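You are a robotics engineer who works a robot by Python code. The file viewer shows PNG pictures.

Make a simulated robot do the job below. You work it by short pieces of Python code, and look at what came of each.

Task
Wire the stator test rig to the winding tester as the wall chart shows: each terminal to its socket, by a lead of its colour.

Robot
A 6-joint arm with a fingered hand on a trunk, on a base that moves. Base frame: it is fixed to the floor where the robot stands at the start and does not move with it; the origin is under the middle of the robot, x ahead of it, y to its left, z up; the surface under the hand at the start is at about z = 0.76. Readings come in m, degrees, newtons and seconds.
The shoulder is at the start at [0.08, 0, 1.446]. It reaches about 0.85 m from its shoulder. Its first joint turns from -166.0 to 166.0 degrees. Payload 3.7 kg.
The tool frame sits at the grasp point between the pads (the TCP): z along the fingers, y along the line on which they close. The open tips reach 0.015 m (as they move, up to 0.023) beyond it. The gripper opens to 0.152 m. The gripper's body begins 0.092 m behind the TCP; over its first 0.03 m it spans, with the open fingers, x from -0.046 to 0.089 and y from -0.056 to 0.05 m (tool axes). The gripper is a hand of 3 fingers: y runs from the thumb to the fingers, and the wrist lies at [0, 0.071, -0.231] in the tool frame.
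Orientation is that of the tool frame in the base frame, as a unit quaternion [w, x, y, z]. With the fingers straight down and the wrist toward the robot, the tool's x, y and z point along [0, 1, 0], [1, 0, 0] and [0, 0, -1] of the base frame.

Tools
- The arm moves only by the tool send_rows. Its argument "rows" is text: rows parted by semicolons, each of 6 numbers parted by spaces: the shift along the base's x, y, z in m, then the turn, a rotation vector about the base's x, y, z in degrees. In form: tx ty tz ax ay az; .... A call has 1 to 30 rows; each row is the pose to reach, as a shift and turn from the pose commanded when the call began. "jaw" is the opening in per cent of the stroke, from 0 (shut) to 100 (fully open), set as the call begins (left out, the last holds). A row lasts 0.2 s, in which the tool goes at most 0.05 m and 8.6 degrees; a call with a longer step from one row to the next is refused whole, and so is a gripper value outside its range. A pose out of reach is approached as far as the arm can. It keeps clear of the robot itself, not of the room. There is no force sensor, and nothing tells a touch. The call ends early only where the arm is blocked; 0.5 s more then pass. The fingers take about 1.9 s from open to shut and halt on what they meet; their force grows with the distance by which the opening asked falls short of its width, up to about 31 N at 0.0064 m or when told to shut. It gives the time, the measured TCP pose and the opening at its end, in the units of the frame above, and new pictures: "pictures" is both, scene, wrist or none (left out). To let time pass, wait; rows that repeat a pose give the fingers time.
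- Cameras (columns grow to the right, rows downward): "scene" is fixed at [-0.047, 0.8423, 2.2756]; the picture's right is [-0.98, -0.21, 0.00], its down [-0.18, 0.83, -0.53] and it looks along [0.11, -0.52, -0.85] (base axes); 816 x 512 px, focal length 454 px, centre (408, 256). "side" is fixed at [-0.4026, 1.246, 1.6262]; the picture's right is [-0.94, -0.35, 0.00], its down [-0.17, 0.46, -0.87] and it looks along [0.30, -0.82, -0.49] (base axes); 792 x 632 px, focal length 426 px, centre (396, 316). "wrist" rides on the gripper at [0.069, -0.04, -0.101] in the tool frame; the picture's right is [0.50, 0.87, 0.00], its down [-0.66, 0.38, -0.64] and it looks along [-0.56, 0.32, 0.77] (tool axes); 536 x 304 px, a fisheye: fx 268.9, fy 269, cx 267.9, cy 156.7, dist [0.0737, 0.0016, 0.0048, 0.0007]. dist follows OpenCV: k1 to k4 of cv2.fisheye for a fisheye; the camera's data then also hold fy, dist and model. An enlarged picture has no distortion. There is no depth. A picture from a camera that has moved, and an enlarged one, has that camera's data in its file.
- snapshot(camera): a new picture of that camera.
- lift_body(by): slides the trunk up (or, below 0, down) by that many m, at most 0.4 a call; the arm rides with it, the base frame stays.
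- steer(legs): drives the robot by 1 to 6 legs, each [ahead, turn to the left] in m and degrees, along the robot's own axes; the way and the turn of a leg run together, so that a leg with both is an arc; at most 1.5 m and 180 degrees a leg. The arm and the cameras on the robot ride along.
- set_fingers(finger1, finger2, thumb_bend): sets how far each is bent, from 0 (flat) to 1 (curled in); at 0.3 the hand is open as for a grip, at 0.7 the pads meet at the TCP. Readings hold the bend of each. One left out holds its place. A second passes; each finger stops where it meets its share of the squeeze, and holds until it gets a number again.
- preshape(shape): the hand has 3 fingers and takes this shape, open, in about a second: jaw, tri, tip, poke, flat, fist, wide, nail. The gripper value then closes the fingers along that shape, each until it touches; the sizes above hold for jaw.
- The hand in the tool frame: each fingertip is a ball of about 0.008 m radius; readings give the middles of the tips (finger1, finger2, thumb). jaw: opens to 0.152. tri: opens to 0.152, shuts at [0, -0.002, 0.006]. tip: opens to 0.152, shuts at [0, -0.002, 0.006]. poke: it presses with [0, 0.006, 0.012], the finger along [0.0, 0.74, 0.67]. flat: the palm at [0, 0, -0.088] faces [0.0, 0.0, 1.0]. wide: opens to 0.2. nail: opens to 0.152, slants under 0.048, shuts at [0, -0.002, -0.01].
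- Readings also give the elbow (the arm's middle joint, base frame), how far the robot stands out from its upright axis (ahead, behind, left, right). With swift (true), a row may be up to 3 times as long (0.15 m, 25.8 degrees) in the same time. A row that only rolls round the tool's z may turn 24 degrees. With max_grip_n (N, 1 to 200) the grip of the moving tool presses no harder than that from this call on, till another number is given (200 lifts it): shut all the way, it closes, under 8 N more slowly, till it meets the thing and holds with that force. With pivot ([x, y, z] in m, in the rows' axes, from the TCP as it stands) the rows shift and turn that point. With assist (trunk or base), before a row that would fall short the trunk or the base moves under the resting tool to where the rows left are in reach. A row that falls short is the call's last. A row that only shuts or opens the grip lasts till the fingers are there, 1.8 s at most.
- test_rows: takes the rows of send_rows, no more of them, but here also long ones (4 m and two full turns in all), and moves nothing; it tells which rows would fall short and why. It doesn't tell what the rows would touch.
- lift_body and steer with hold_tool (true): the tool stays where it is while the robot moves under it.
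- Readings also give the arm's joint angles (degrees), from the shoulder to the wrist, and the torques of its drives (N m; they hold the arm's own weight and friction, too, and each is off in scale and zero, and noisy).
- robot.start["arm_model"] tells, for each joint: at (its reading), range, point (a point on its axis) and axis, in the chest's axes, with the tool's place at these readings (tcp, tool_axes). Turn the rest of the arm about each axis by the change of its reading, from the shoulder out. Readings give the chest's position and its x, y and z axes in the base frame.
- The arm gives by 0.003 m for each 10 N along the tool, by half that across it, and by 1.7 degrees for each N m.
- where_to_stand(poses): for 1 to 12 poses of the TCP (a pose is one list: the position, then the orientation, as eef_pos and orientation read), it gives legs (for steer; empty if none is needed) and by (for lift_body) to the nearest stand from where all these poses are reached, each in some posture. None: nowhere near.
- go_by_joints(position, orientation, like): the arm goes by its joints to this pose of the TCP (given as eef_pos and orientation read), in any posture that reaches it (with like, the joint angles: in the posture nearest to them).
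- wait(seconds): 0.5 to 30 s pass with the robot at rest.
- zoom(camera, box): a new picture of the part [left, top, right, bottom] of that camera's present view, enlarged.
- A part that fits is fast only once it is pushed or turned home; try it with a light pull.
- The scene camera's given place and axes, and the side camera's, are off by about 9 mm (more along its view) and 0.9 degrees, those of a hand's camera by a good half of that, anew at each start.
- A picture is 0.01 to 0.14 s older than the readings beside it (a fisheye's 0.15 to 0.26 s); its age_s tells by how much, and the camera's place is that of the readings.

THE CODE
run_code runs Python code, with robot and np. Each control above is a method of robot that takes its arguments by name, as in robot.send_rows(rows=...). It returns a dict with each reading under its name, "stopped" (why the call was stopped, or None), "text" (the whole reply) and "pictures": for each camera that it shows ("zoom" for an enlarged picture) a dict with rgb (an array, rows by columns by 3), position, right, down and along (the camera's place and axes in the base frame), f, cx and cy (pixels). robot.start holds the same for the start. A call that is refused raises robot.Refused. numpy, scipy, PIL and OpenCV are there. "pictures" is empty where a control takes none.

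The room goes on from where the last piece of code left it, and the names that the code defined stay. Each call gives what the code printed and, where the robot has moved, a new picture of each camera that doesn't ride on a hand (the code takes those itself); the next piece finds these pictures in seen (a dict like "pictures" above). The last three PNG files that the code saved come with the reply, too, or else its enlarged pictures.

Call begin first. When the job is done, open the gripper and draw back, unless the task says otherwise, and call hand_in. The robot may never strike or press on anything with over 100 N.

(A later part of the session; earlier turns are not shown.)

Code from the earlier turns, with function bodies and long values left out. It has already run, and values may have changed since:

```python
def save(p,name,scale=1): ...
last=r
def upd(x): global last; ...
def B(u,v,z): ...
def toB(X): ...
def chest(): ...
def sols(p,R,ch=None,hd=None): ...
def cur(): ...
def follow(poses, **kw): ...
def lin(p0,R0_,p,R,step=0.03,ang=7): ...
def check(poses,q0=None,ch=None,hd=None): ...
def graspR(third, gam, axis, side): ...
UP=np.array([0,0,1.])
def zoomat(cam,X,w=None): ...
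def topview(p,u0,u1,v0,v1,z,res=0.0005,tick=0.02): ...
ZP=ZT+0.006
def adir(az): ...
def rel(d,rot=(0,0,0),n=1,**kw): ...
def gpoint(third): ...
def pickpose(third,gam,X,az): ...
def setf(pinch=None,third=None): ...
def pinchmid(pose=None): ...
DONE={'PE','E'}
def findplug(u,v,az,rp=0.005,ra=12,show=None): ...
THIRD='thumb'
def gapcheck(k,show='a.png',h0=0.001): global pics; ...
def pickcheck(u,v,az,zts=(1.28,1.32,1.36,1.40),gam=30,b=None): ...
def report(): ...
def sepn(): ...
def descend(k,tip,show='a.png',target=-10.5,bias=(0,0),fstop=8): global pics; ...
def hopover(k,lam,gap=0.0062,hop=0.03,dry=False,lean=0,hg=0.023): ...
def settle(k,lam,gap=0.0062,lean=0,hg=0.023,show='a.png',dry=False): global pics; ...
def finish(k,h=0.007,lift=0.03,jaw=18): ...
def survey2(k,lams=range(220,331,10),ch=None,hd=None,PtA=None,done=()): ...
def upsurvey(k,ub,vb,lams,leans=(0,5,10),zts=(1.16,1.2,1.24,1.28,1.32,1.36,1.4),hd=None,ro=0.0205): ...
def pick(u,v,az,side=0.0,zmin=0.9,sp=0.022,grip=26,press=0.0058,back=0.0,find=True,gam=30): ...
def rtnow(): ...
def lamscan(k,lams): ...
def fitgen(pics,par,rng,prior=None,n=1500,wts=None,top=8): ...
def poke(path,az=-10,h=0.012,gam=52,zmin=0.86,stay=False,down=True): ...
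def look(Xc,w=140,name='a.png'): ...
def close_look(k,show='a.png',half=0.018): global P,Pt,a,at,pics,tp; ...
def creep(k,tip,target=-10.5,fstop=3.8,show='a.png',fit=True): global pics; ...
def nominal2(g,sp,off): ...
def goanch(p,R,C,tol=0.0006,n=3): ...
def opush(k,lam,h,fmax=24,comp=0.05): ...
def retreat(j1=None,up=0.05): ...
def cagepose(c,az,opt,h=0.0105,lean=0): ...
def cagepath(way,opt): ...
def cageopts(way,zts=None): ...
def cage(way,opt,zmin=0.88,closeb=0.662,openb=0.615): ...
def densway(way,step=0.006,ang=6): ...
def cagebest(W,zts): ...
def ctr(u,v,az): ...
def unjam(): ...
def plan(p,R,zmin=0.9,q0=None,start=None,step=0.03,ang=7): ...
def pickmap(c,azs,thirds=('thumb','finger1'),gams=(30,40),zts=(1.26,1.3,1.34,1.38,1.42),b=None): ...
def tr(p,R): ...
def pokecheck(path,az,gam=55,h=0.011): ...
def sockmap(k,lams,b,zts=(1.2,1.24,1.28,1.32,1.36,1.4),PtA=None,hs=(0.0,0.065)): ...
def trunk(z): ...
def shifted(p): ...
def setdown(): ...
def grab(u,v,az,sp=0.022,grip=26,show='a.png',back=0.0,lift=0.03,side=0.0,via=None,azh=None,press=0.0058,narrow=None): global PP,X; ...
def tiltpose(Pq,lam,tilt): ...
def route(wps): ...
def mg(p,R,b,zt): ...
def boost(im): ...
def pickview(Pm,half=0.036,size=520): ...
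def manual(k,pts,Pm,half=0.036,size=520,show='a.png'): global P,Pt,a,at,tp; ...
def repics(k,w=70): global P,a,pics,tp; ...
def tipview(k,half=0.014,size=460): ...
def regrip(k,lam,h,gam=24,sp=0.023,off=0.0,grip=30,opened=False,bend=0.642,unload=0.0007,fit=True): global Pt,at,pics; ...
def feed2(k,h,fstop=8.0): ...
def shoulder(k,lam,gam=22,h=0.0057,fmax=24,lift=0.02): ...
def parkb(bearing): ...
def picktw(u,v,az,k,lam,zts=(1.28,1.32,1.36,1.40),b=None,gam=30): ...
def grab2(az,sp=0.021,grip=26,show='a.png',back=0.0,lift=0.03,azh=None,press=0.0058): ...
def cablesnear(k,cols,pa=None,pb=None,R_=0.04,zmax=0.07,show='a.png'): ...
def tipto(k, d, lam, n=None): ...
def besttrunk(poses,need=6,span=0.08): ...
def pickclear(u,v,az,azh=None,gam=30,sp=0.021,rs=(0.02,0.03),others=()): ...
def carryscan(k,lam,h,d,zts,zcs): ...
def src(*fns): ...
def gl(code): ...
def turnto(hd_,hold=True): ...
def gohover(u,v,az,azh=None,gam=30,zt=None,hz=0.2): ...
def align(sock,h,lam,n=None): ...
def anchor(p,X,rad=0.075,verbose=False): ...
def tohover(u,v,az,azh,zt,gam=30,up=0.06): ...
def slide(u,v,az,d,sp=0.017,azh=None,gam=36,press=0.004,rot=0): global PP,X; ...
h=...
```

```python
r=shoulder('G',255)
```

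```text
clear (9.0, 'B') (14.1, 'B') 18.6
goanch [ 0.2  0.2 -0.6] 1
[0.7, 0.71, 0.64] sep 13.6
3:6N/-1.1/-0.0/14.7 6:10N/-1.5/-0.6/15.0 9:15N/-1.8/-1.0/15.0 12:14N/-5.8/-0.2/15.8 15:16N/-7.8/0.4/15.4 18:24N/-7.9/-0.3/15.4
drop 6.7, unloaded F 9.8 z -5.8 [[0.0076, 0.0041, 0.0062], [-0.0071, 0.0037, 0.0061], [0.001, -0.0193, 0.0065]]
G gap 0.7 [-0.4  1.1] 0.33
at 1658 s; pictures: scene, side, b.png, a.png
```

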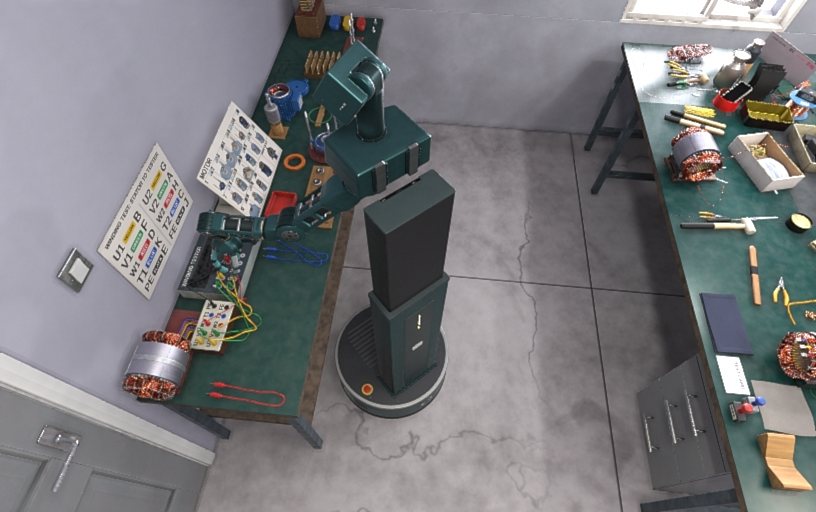

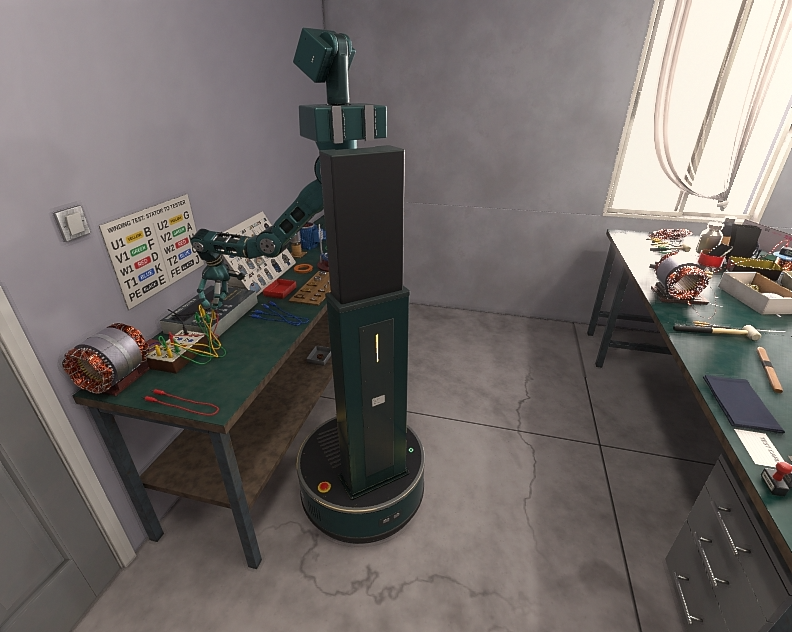

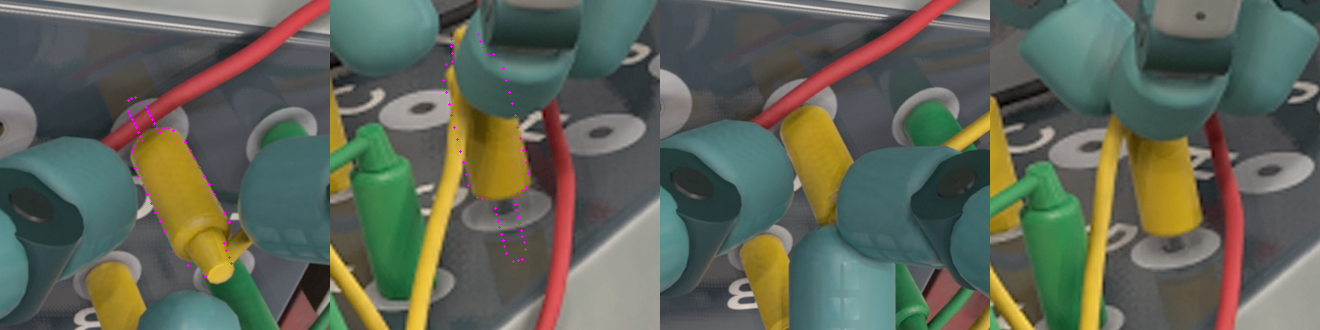

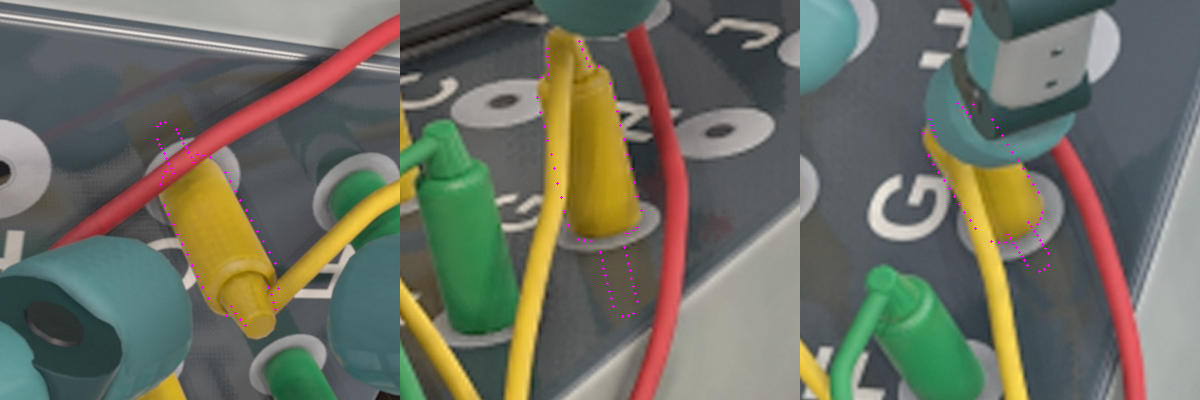

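```python
DONE.add('G')
upd(robot.lift_body(by=0.05));parkb(55)
s1,s2=look(B(0.58,-0.08,0.77),120,'a.png')
za,zb=zoomat('side',B(0.5,-0.05,0.76),55),zoomat('scene',B(0.5,-0.05,0.76),55)
save(np.hstack([za['rgb'][60:572,:],zb['rgb'][:,130:700]]),'b.png')
save(topview(s2,0.42,0.74,-0.24,0.08,ZP),'c.png')
```

```text
at 1662 s; pictures: scene, side, a.png, b.png, c.png
```

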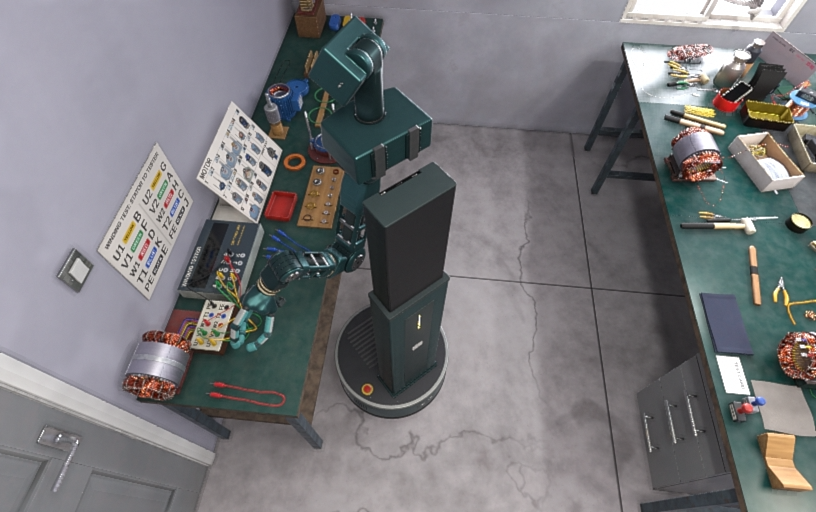

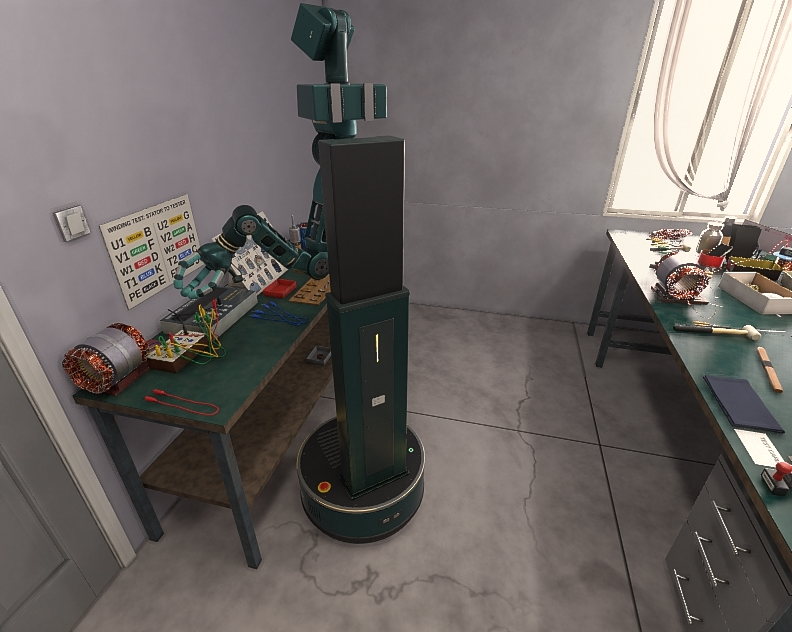

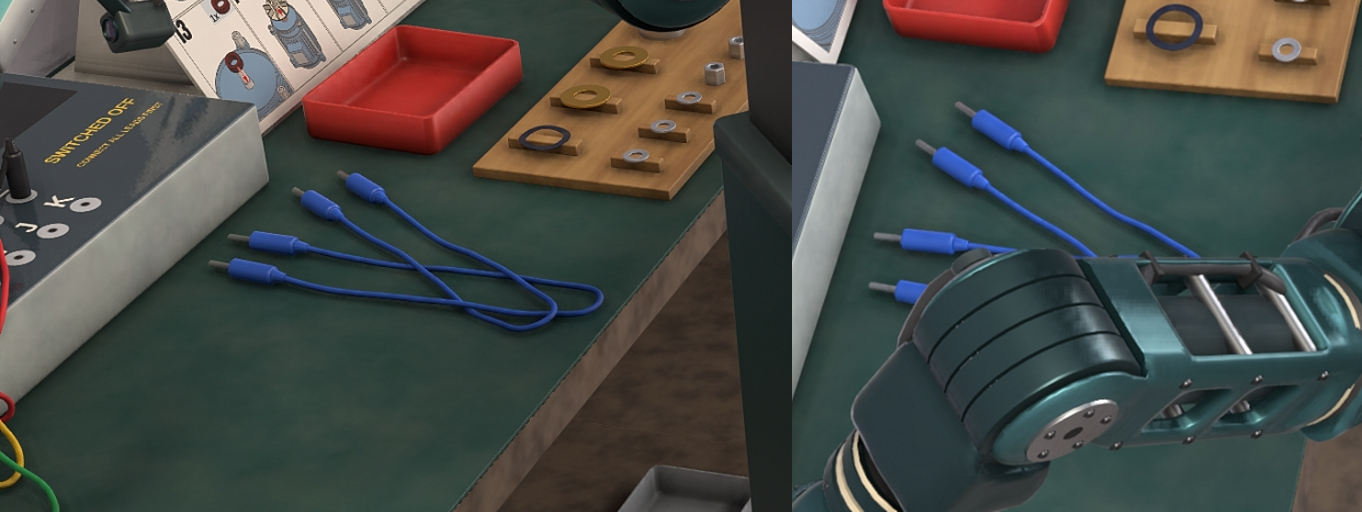

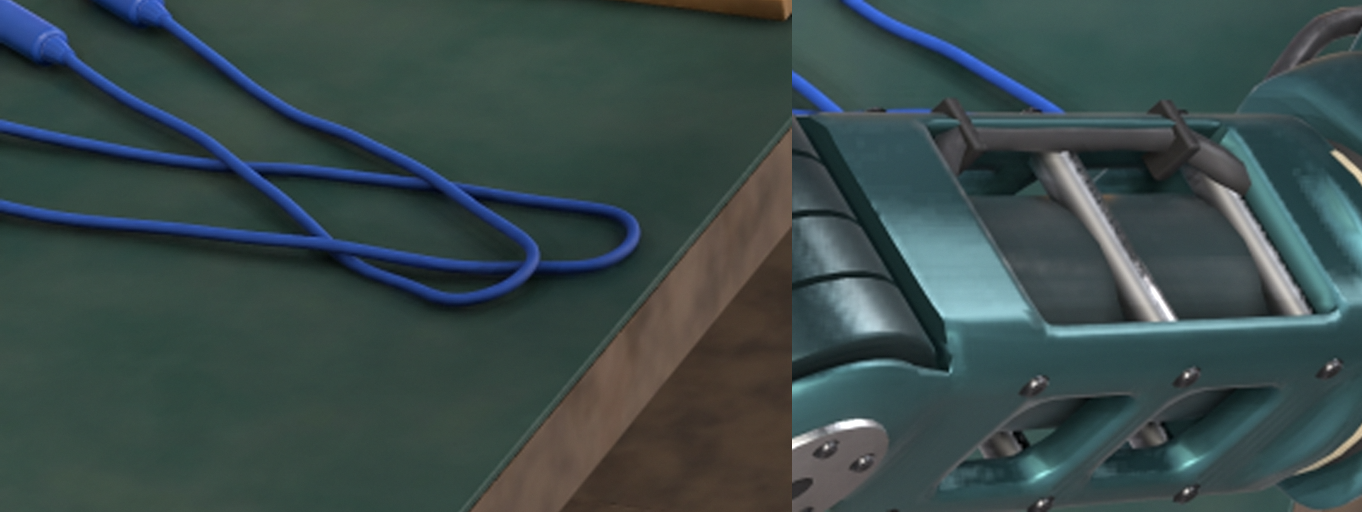

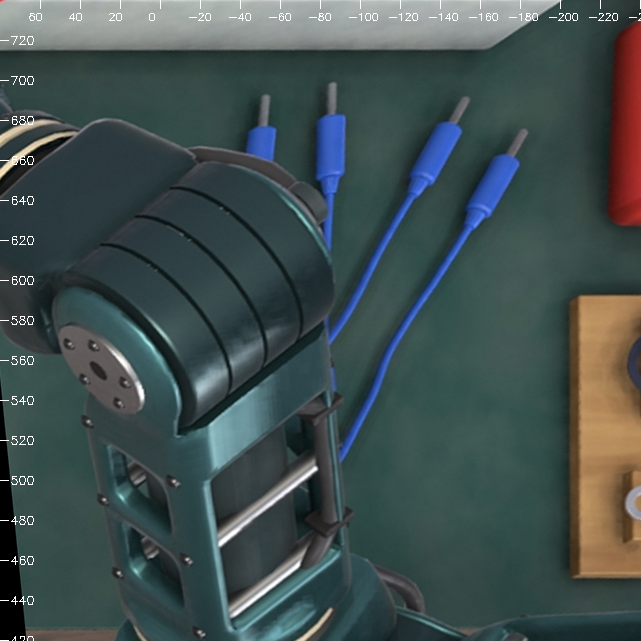

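```python
pl=findplug(0.661,-0.174,-32,show='a.png');u,v,az=pl[:3]
pc=findplug(0.678,-0.146,-32)
for b in [(0.18,0.088,-47),(0.18,0.088,-65),(0.18,0.088,-85)]:
    print(b);pickcheck(u,v,az,zts=(1.24,1.28,1.32),b=b)
pickclear(u,v,az,az,rs=(0.0185,0.03),others=[pc[:3]])
```

```text
plug [  0.6596  -0.1733 -29.4027   0.638 ]
plug [  0.6759  -0.1446 -28.7279   0.6456]
(0.18, 0.088, -47)
1.24 [[([-26, -13, 0, 96, -153, -19, -28], 6, 0.027), ([-26, -13, 0, 96, 27, 19, 152], 6, 0.027)], [([-26, -14, 0, 110, -114, -9, -68], 4, 0.087), ([-26, -14, 0, 110, 66, 9, 112], 4, 0.087)]]
1.28 [[([-26, -11, 0, 85, -161, -27, -19], 3, 0.027), ([-26, -11, 0, 85, 19, 27, 161], 8, 0.027)], [([-26, -13, 0, 101, -145, -15, -35], 5, 0.087), ([-26, -13, 0, 101, 35, 15, 145], 5, 0.087)]]
1.32 [[([-26, -7, 0, 72, 14, 36, 167], 5, 0.027)], [([-26, -12, 0, 91, -158, -23, -22], 6, 0.087), ([-26, -12, 0, 91, 22, 23, 158], 7, 0.087)]]
(0.18, 0.088, -65)
1.24 [[([-49, -10, 0, 94, -140, -21, -41], 18, 0.027), ([-49, -10, 0, 94, 40, 21, 139], 18, 0.027)], [([-49, -11, 0, 108, -104, -14, -78], 17, 0.087), ([-49, -11, 0, 108, 76, 14, 102], 17, 0.087)]]
1.28 [[([-49, -8, 0, 83, -151, -29, -28], 13, 0.027), ([-49, -8, 0, 83, 29, 29, 152], 20, 0.027)], [([-49, -11, 0, 99, -131, -18, -50], 17, 0.087), ([-49, -11, 0, 99, 49, 18, 130], 17, 0.087)]]
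1.32 [[([-49, -5, 0, 70, -158, -37, -21], 6, 0.027), ([-49, -5, 0, 70, 22, 37, 159], 13, 0.027)], [([-49, -9, 0, 89, -146, -25, -34], 18, 0.087), ([-49, -9, 0, 89, 34, 25, 146], 19, 0.087)]]
(0.18, 0.088, -85)
1.24 [[([-72, -6, 0, 90, -133, -23, -47], 31, 0.027), ([-72, -6, 0, 90, 47, 23, 133], 32, 0.027)], [([-72, -7, 0, 105, -101, -17, -82], 32, 0.087), ([-72, -7, 0, 105, 79, 17, 98], 32, 0.087)]]
1.28 [[([-72, -4, 0, 79, -145, -30, -34], 19, 0.027), ([-72, -4, 0, 79, 35, 30, 146], 25, 0.027)], [([-72, -7, 0, 95, -125, -20, -56], 33, 0.087), ([-72, -7, 0, 95, 55, 20, 124], 33, 0.087)]]
1.32 [[([-72, 0, 0, 65, -153, -39, -25], 11, 0.027), ([-72, 0, 0, 65, 27, 39, 155], 16, 0.027)], [([-72, -5, 0, 85, -140, -26, -40], 24, 0.087), ([-72, -5, 0, 85, 40, 26, 140], 29, 0.087)]]
(np.float64(0.6596265496720202), np.float64(-0.1732951021093287), np.float64(-29.402727670724587), np.float64(-29.402727670724587), 30) [('f1', (36.8, 'plug'), [630.0, -179.0, 768.0]), ('f2', (-3.9, 'plug'), [649.0, -145.0, 768.0]), ('th', (38.3, 'plug'), [660.0, -173.0, 808.0])]
at 1662 s; pictures: a.png
```

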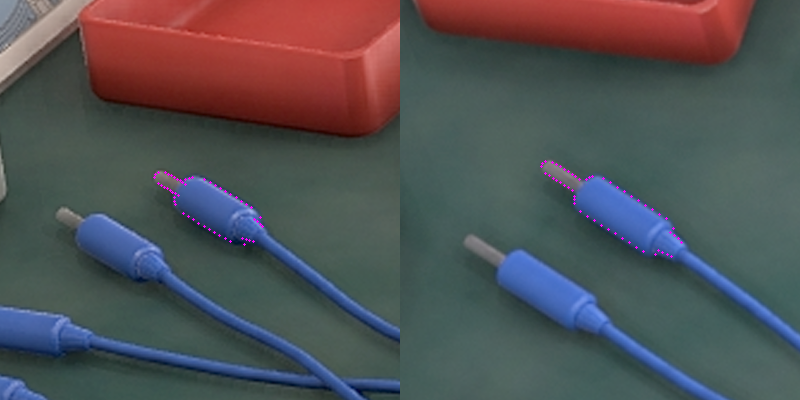

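```python
turnto(-85,False)
setf(0.56,0.56);setf(0.647,0.6)
tohover(u,v,az,az,1.25)
off=grab(u,v,az,sp=0.021,azh=az,narrow=0.65,side=-0.002,press=0.0052);print(off)
```

```text
base [  0.1762   0.0923 -84.9   ] None [-102.3, 11.7, 0.0, 128.2, -20.1, -99.9, -59.6]
via [ -72.   -7.    0.  102. -108.  -17.  -74.] 32
hover q [-72.7, -7.0, 0.0, 95.2, -124.3, -21.3, -56.9]
wrist fit [  0.6586  -0.1745 -29.6225   0.6241]
wrist fit [  0.6583  -0.174  -29.69     0.7208]
wrist fit [  0.6583  -0.1734 -29.6631   0.661 ]
at [-1.5 -1.2  0.5]
down [ 0.2 -0.8 -0.4] [0.66, 0.66] sep 29.5 F 9.7
closed [2.5 0.3 0.2] [0.65, 0.65] sep 25.3 F 11.0
again [ 1.7 -0.  -0.8] [0.67, 0.67] sep 21.5 F 5.7
up [ 2.8 -0.3  6.2] [0.67, 0.67] sep 21.8 F -3.0
[[0.0107, 0.0071, 0.008], [-0.011, 0.0064, 0.0067], [0.0, -0.028, 0.0065]]
inhand sc 0.46 gamma 31.5 yaw -0.9 sp 20.8 off 4.4 side -0.3
4.417047777859095
at 1695 s; pictures: scene, side, a.png
```

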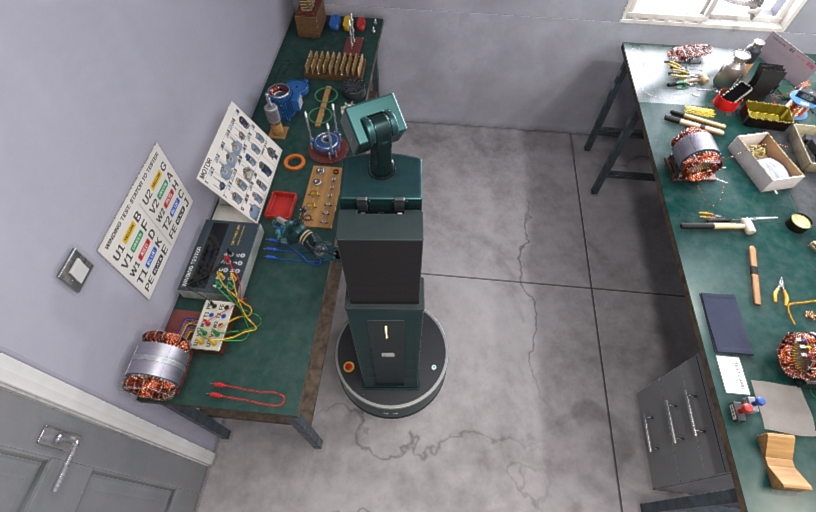

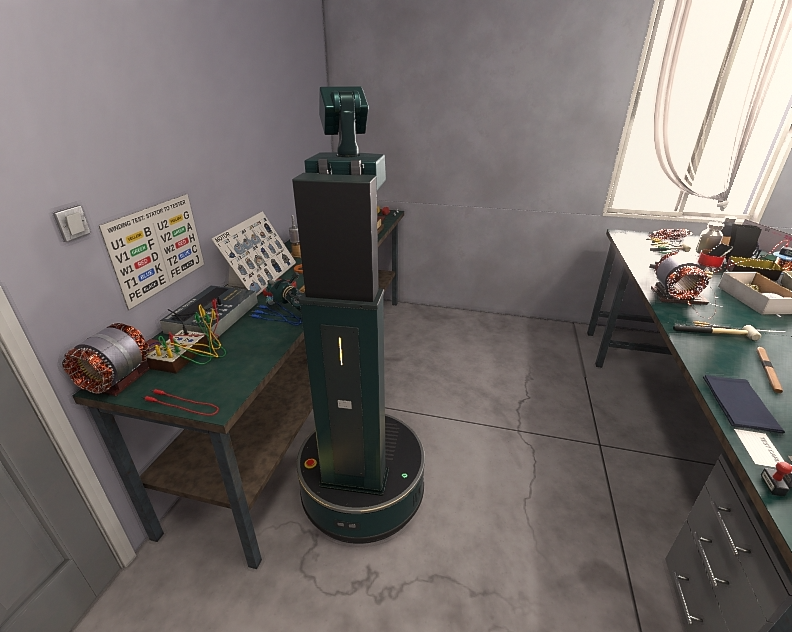

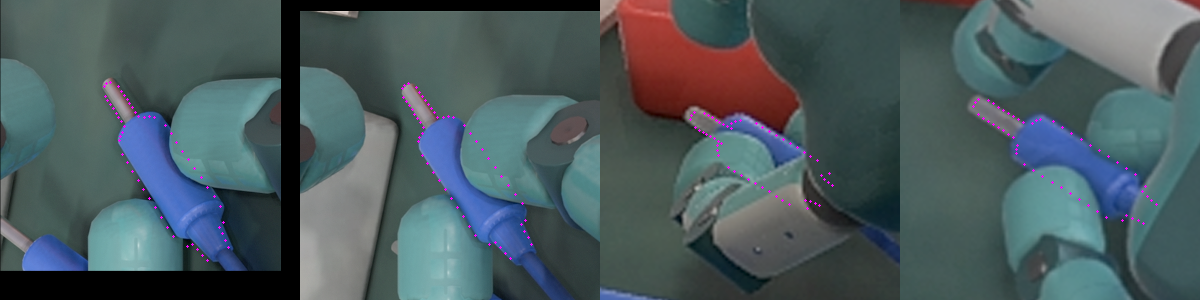

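```python
setf(None,0.64)
def flatpose(u_,v_,z_,az_,gam=30):
    return pickpose(THIRD,gam,B(u_,v_,z_),az_)
def via(wps,go=True,step=0.012,ang=4):
    cc=[];p_,R_=cur()
    for w in wps:
        pn,Rn=flatpose(*w);cc+=lin(p_,R_,pn,Rn,step,ang);p_,R_=pn,Rn
    ck=check(cc);print(ck)
    if go:
        if not ck['ok']: raise Exception('via refused')
        follow(cc);upd(robot.wait(seconds=0.5));print('sep',sepn(),last['bend'])
via([(0.63,-0.155,0.83,-30),(0.60,0.05,0.83,-15),(0.58,0.22,0.83,0),(0.57,0.38,0.82,15),(0.56,0.50,0.81,25)],go=False)
via([(0.63,-0.155,0.83,-30),(0.60,0.05,0.83,-15),(0.58,0.22,0.825,0)])
look(B(0.56,0.0,0.77),150,'a.png')
```

```text
{'ok': np.True_, 'margin': np.float64(11.3), 'clear': (0.06037972345386871, 'table', 0), 'jump': 7, 'q': array([-152.7,   24. ,    0. ,   56.7, -113.3,  -46.9,  -67. ])}
{'ok': np.True_, 'margin': np.float64(25.8), 'clear': (0.06037972345386871, 'table', 0), 'jump': 7, 'q': array([-138.2,   -5.8,    0. ,   99.9,  -99.5,  -53.3,  -87.6])}
!! None ["out of reach, approached as far as the arm can: row 1 (row 1: the arm would meet the robot's body; short by 0.003 m and 0.0 degrees)"]
sep 22.18332707237578 [0.67, 0.67, 0.64]
at 1704 s; pictures: scene, side, a.png
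```

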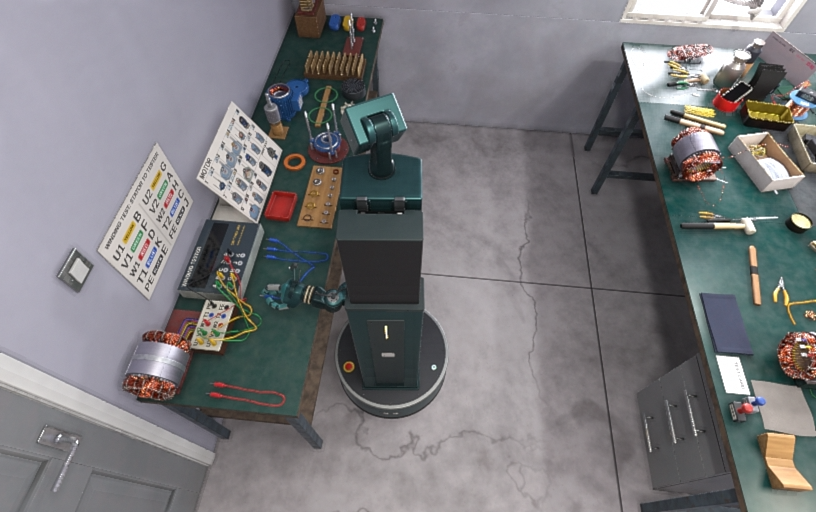

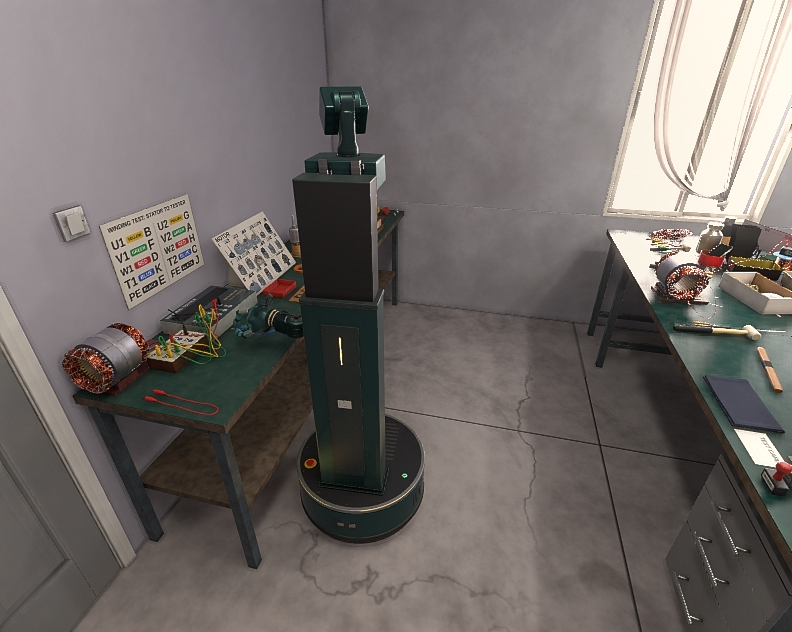

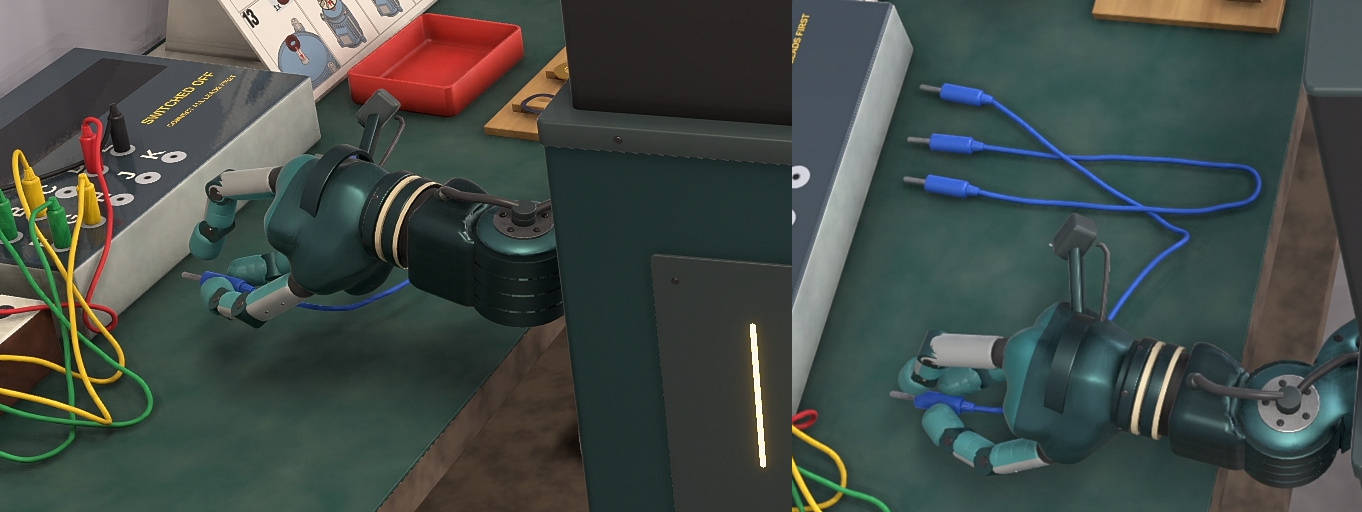

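```python
turnto(-45,True);print(sepn())
via([(0.58,0.22,0.815,0),(0.56,0.33,0.81,10)])
look(B(0.56,0.0,0.77),150,'a.png')
```

```text
base [  0.1832   0.0893 -45.2   ] None [-95.3, -19.0, 0.0, 111.4, -100.6, -56.7, -85.9]
22.18332707237578
{'ok': np.True_, 'margin': np.float64(33.9), 'clear': (0.0678407723281444, 'table', 0), 'jump': 2, 'q': array([-115.6,   -3.9,    0. ,   94.6, -101.1,  -60.8,  -85.2])}
sep 22.18332707237578 [0.67, 0.68, 0.64]
at 1715 s; pictures: scene, side, a.png
```

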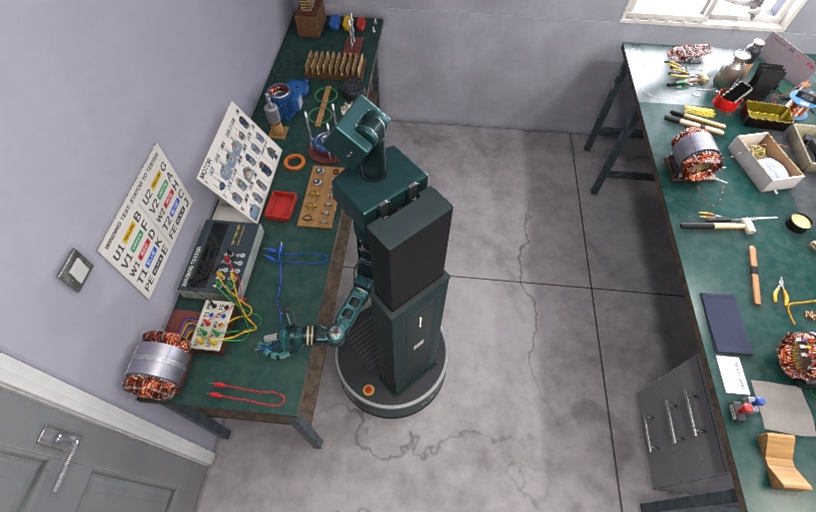

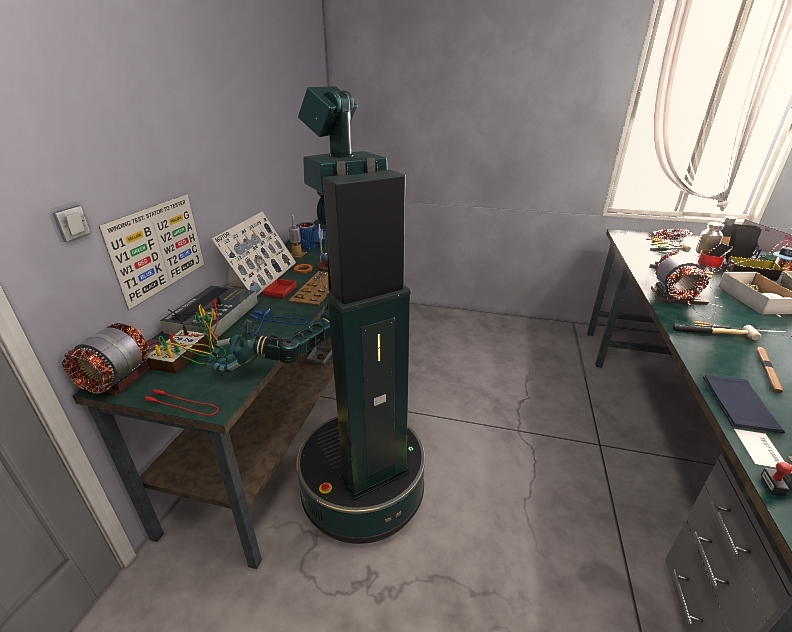

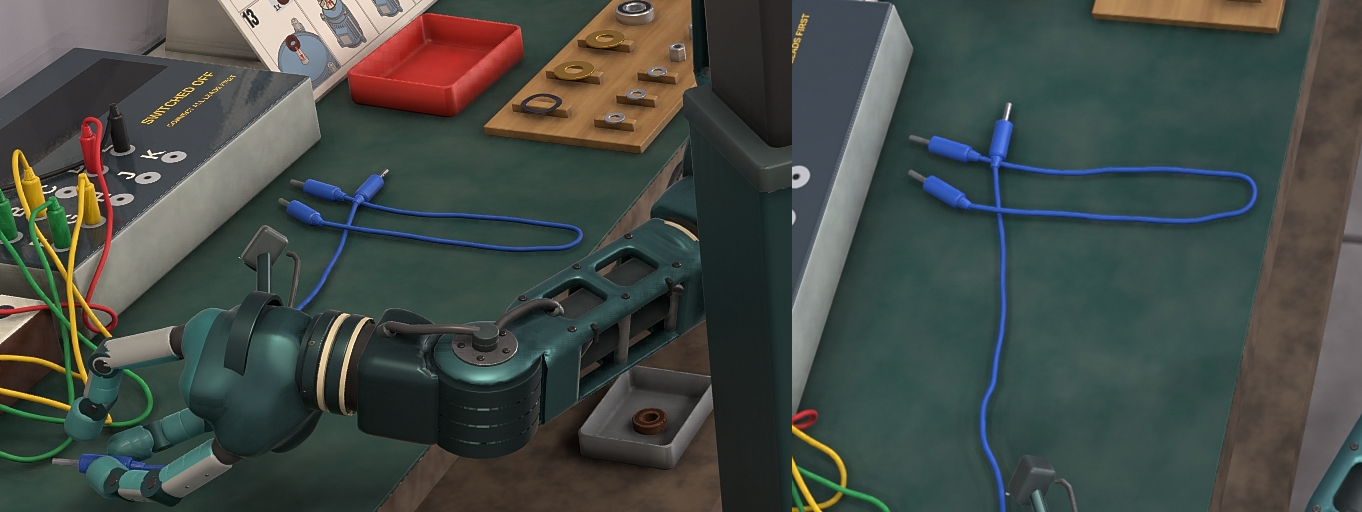

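```python
via([(0.55,0.38,0.83,14)],step=0.006)
look(B(0.60,-0.03,0.77),90,'a.png')
```

```text
{'ok': np.True_, 'margin': np.float64(45.1), 'clear': (0.0714385156095782, 'table', 0), 'jump': 1, 'q': array([-118.9,    0.9,    0. ,   93.7,  -98.9,  -59.4,  -89.5])}
sep 22.18332707237578 [0.67, 0.68, 0.64]
at 1718 s; pictures: scene, side, a.png
```

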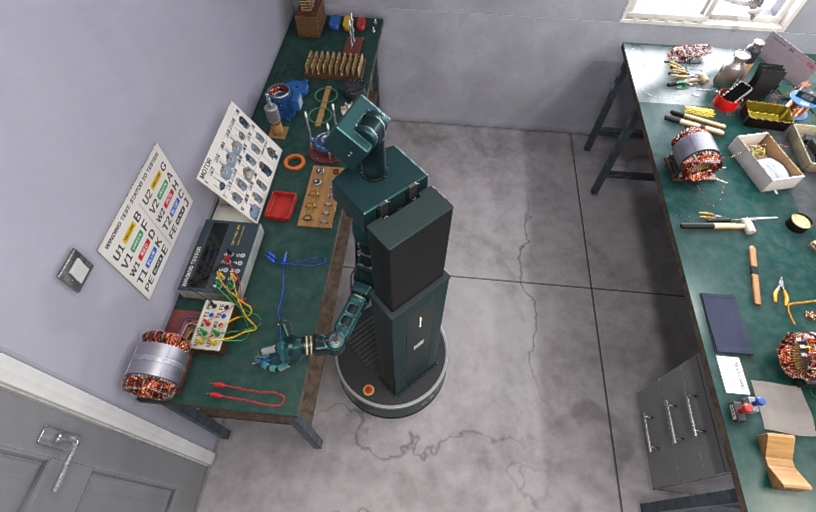

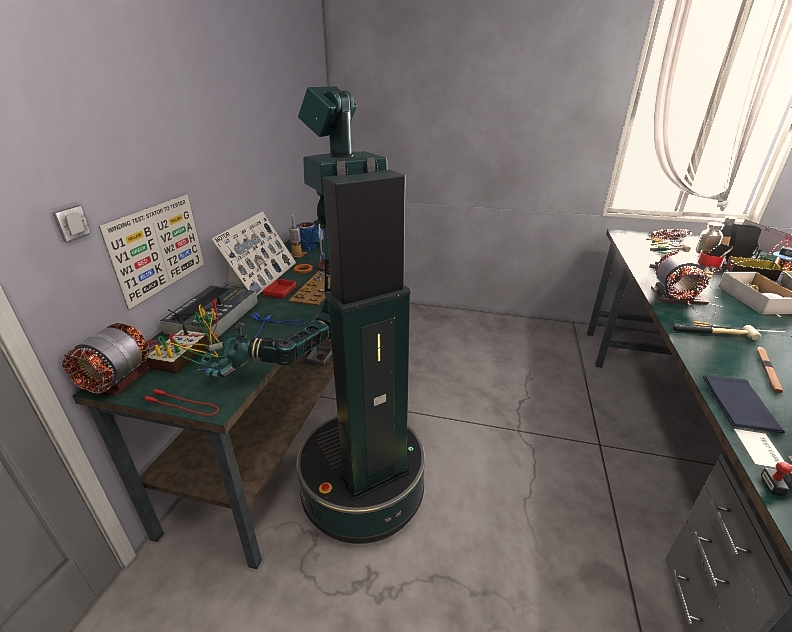

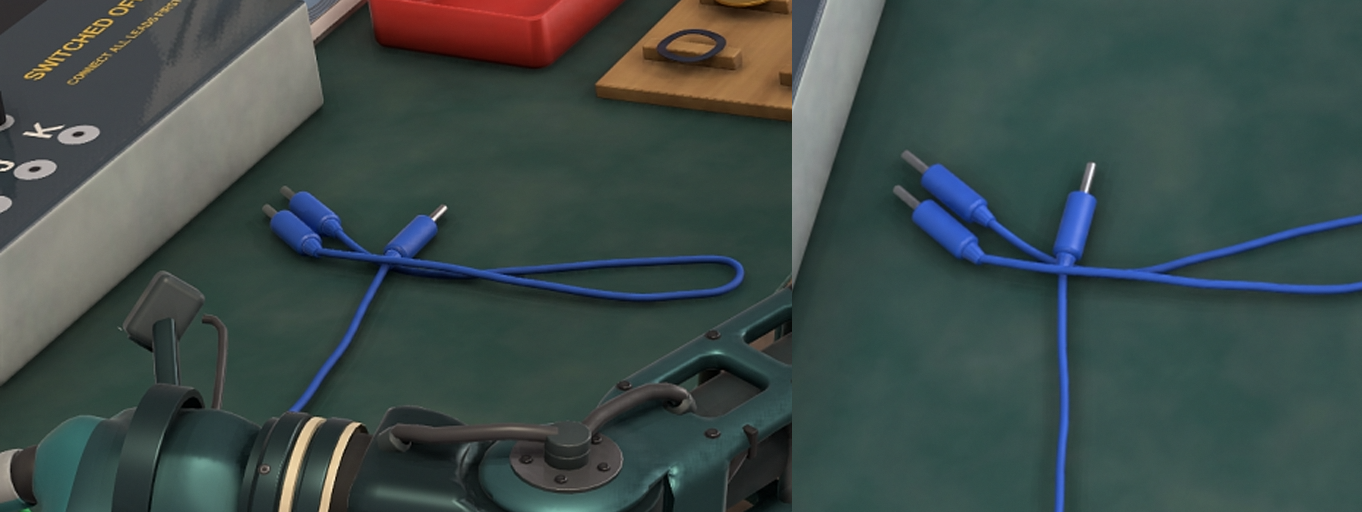

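```python
def pitchpose(u_,v_,z_,az_,pt=0,gam=30):
    c_,s_=np.cos(np.radians(pt)),np.sin(np.radians(pt))
    R_,_=graspR(THIRD,gam,adir(az_)*c_+UP*s_,-adir(az_)*s_+UP*c_);return B(u_,v_,z_)-R_@gpoint(THIRD),R_
def via(wps,go=True,step=0.012,ang=4,start=None,zt=None):
    cc=[];p_,R_=cur() if start is None else pitchpose(*start)
    ch_,hd_=chest()
    if zt is not None: ch_=np.r_[ch_[:2],zt]
    q0_=None if start is None else [q for q in sols(p_,R_,ch_,hd_) if q[5]<0][0]
    for w in wps:
        pn,Rn=pitchpose(*w);cc+=lin(p_,R_,pn,Rn,step,ang);p_,R_=pn,Rn
    ck=check(cc,q0_,ch_,hd_);print(ck)
    if go:
        if not ck['ok']: raise Exception('via refused')
        follow(cc);upd(robot.wait(seconds=0.5));print('sep',sepn(),last['bend'])
via([(0.60,0.22,0.90,-5,15)],go=False)
for pt in (35,50,65):
  for az_ in (-30,-45):
    print(pt,az_)
    via([(0.61,0.05,1.15,az_+10,pt),(0.615,-0.035,1.19,az_,pt),(0.615,-0.035,1.29,az_,pt),(0.63,0.06,1.29,az_+10,pt),(0.63,0.06,1.25,az_+10,pt),(0.57,0.12,1.15,az_+20,pt),(0.55,0.16,1.08,-5,15)],go=False,start=(0.60,0.22,1.12,-5,15),zt=1.47)
```

```text
{'ok': np.True_, 'margin': np.float64(41.0), 'clear': (0.08908772969987783, 'table', 0), 'jump': 1, 'q': array([-105.4,   -9.5,    0. ,  106. , -114.6,  -64.8,  -85.3])}
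35 -30
{'ok': np.True_, 'margin': np.float64(14.7), 'clear': (0.2708096562196813, 'table', 4), 'jump': 3, 'q': array([-110.1,  -21.4,    0. ,  106.5, -117.7,  -74.1,  -76.7])}
35 -45
{'ok': np.True_, 'margin': np.float64(23.1), 'clear': (0.2692114014380205, 'table', 4), 'jump': 3, 'q': array([-110.1,  -21.4,    0. ,  106.5, -117.7,  -74.1,  -76.7])}
50 -30
{'ok': np.True_, 'margin': np.float64(3.1), 'clear': (0.2122796654402864, 'table', 4), 'jump': 5, 'q': array([-110.1,  -21.4,    0. ,  106.5, -117.7,  -74.1,  -76.7])}
50 -45
{'ok': np.True_, 'margin': np.float64(10.5), 'clear': (0.21224284833000087, 'table', 4), 'jump': 3, 'q': array([-110.1,  -21.4,    0. ,  106.5, -117.7,  -74.1,  -76.7])}
65 -30
{'ok': np.False_, 'margin': np.float64(-7.9), 'clear': (0.1647606039612685, 'table', 4), 'jump': 5, 'q': array([-110.1,  -21.4,    0. ,  106.5, -117.7,  -74.1,  -76.7])}
65 -45
{'ok': np.False_, 'margin': np.float64(-3.8), 'clear': (0.1647610147562341, 'table', 4), 'jump': 5, 'q': array([-110.1,  -21.4,    0. ,  106.5, -117.7,  -74.1,  -76.7])}
at 1718 s; pictures: none, as the robot has not moved
```

```python
via([(0.60,0.22,0.90,-5,15)],step=0.015)
upd(robot.lift_body(by=float(1.465-chest()[0][2])));upd(robot.wait(seconds=0.5));print(chest()[0][2],toB(pinchmid()),sepn())
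via([(0.61,0.05,1.15,-35,35),(0.615,-0.035,1.20,-45,35)],step=0.015)
look(B(0.60,-0.03,0.80),110,'a.png')
```

```text
{'ok': np.True_, 'margin': np.float64(41.0), 'clear': (0.08983888435799742, 'table', 0), 'jump': 2, 'q': array([-105.4,   -9.5,    0. ,  106. , -114.6,  -64.8,  -85.3])}
sep 22.18332707237578 [0.67, 0.68, 0.64]
1.4628 [0.6024 0.2219 1.1174] 22.65325583663417
{'ok': np.True_, 'margin': np.float64(27.5), 'clear': (0.2692130615688951, 'table', 4), 'jump': 3, 'q': array([ -69.4,  -10.5,    0. ,  107.6, -135.4,  -70.3,  -80.1])}
sep 22.65325583663417 [0.67, 0.68, 0.64]
at 1731 s; pictures: scene, side, a.png
```

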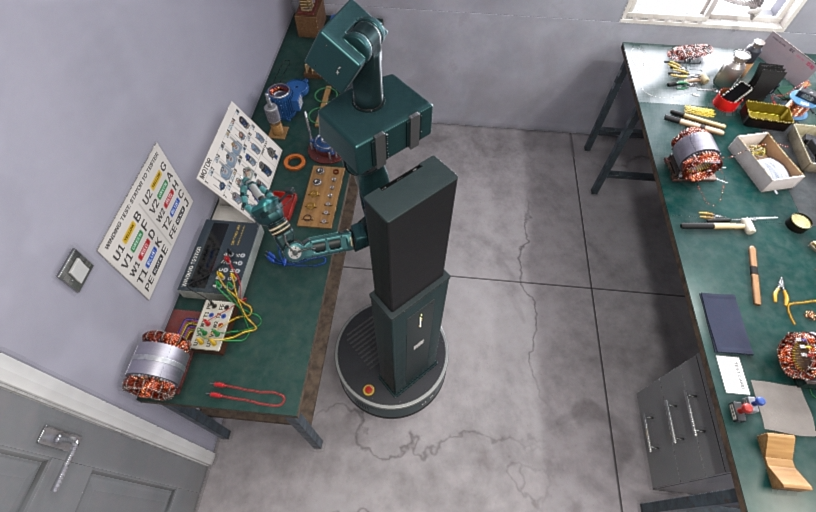

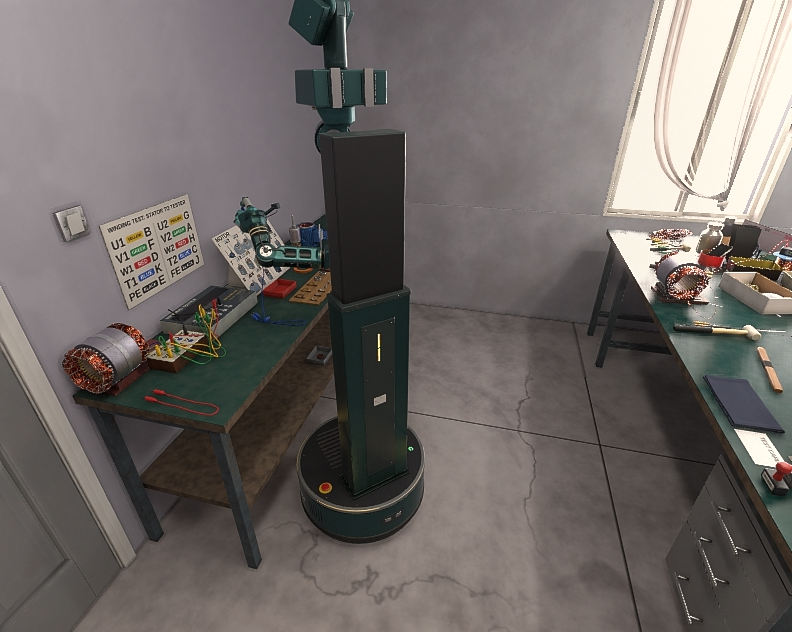

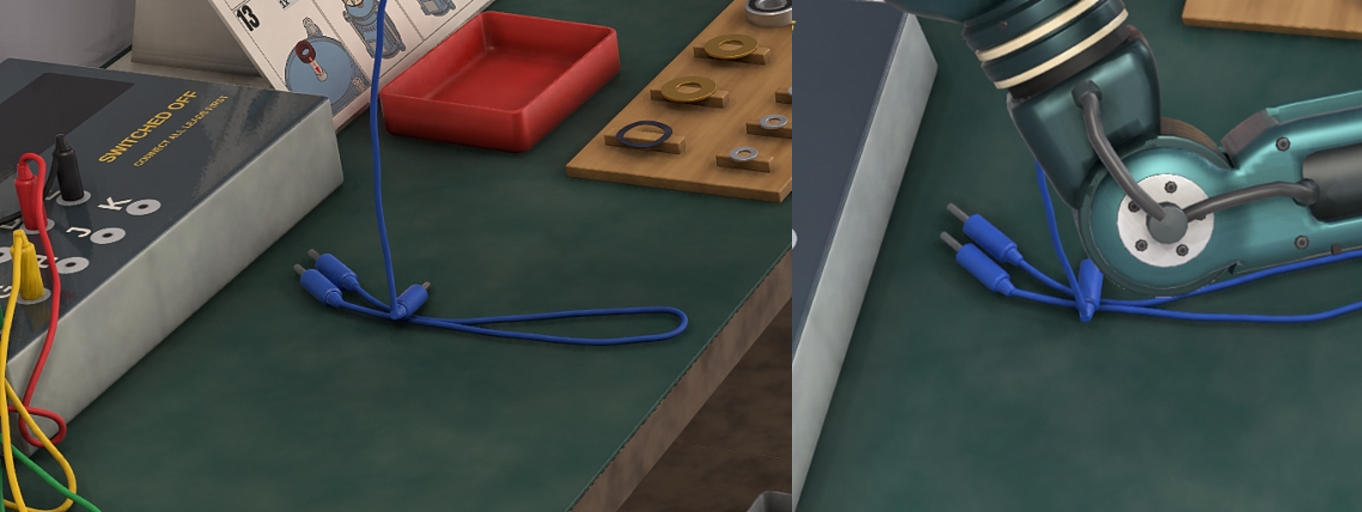

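```python
via([(0.615,-0.055,1.245,-45,35)],step=0.005)
look(B(0.60,-0.05,0.79),80,'a.png')
```

```text
{'ok': np.True_, 'margin': np.float64(24.7), 'clear': (0.3207045183644907, 'table', 5), 'jump': 1, 'q': array([ -64.8,  -11.2,    0. ,  118.1, -132.7,  -60.3,  -84.3])}
sep 22.65325583663417 [0.67, 0.68, 0.64]
at 1734 s; pictures: scene, side, a.png
```

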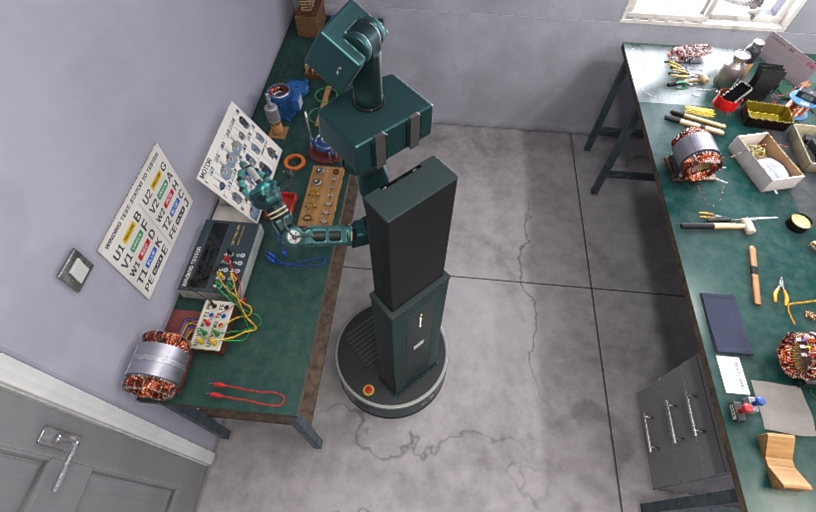

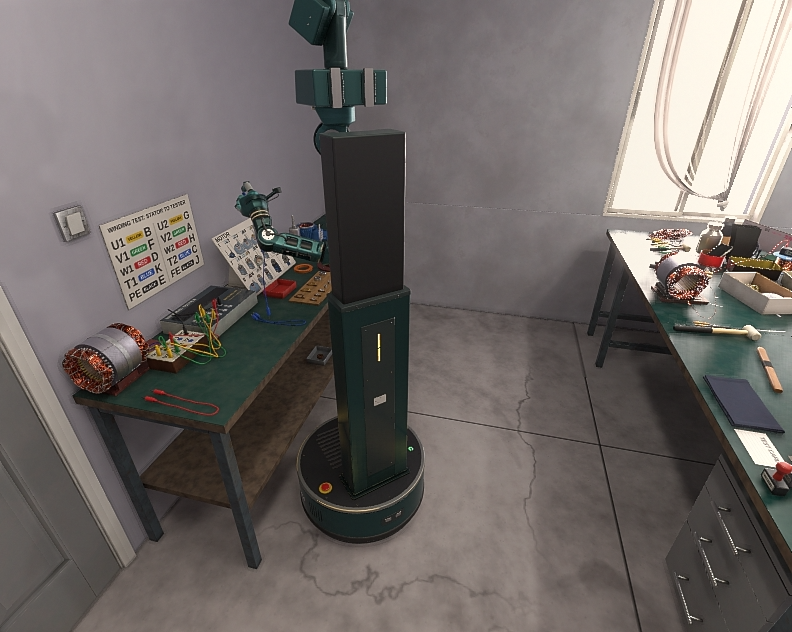

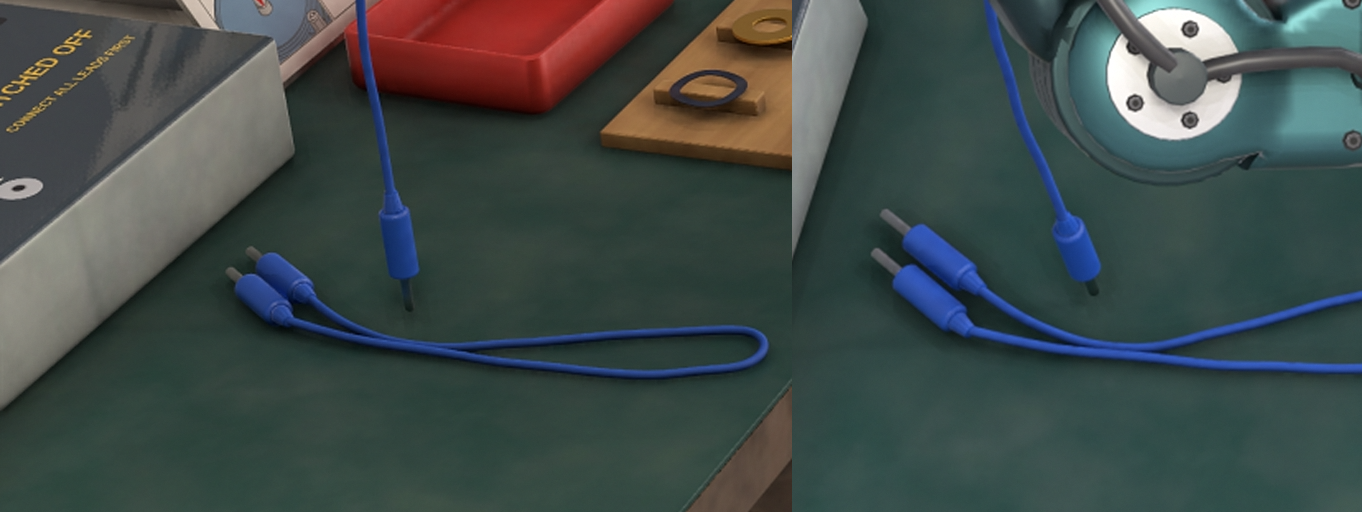

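```python
hx=lambda s,z_,az_=-35,pt=35:(0.645+0.0115+s*np.cos(np.radians(138)),0.035-0.008+s*np.sin(np.radians(138)),z_,az_,pt)
via([(0.615,-0.055,1.268,-45,35),hx(0,1.268)],step=0.004)
upd(robot.wait(seconds=2))
via([hx(0,1.243)],step=0.004)
look(B(0.63,0.02,0.79),80,'b.png')
via([hx(0.02,1.237),hx(0.045,1.22),hx(0.068,1.19,-30),hx(0.145,1.11,-15,25)],step=0.006)
look(B(0.62,0.03,0.78),110,'a.png')
```

```text
{'ok': np.True_, 'margin': np.float64(24.5), 'clear': (0.3461247933717516, 'table', 8), 'jump': 1, 'q': array([ -74.1,   -4.4,    0. ,  116.7, -130.2,  -56.3,  -88.7])}
sep 22.65325583663417 [0.67, 0.68, 0.64]
{'ok': np.True_, 'margin': np.float64(30.9), 'clear': (0.3399977828346776, 'table', 7), 'jump': 1, 'q': array([ -74.2,   -5.3,    0. ,  112. , -132.8,  -60. ,  -83.8])}
sep 22.65325583663417 [0.67, 0.68, 0.64]
{'ok': np.True_, 'margin': np.float64(28.5), 'clear': (0.2892197341726078, 'table', 4), 'jump': 1, 'q': array([-108.2,  -19.8,    0. ,  104.3, -126.2,  -83.4,  -78.5])}
sep 22.65325583663417 [0.67, 0.68, 0.64]
at 1754 s; pictures: scene, side, b.png, a.png
```

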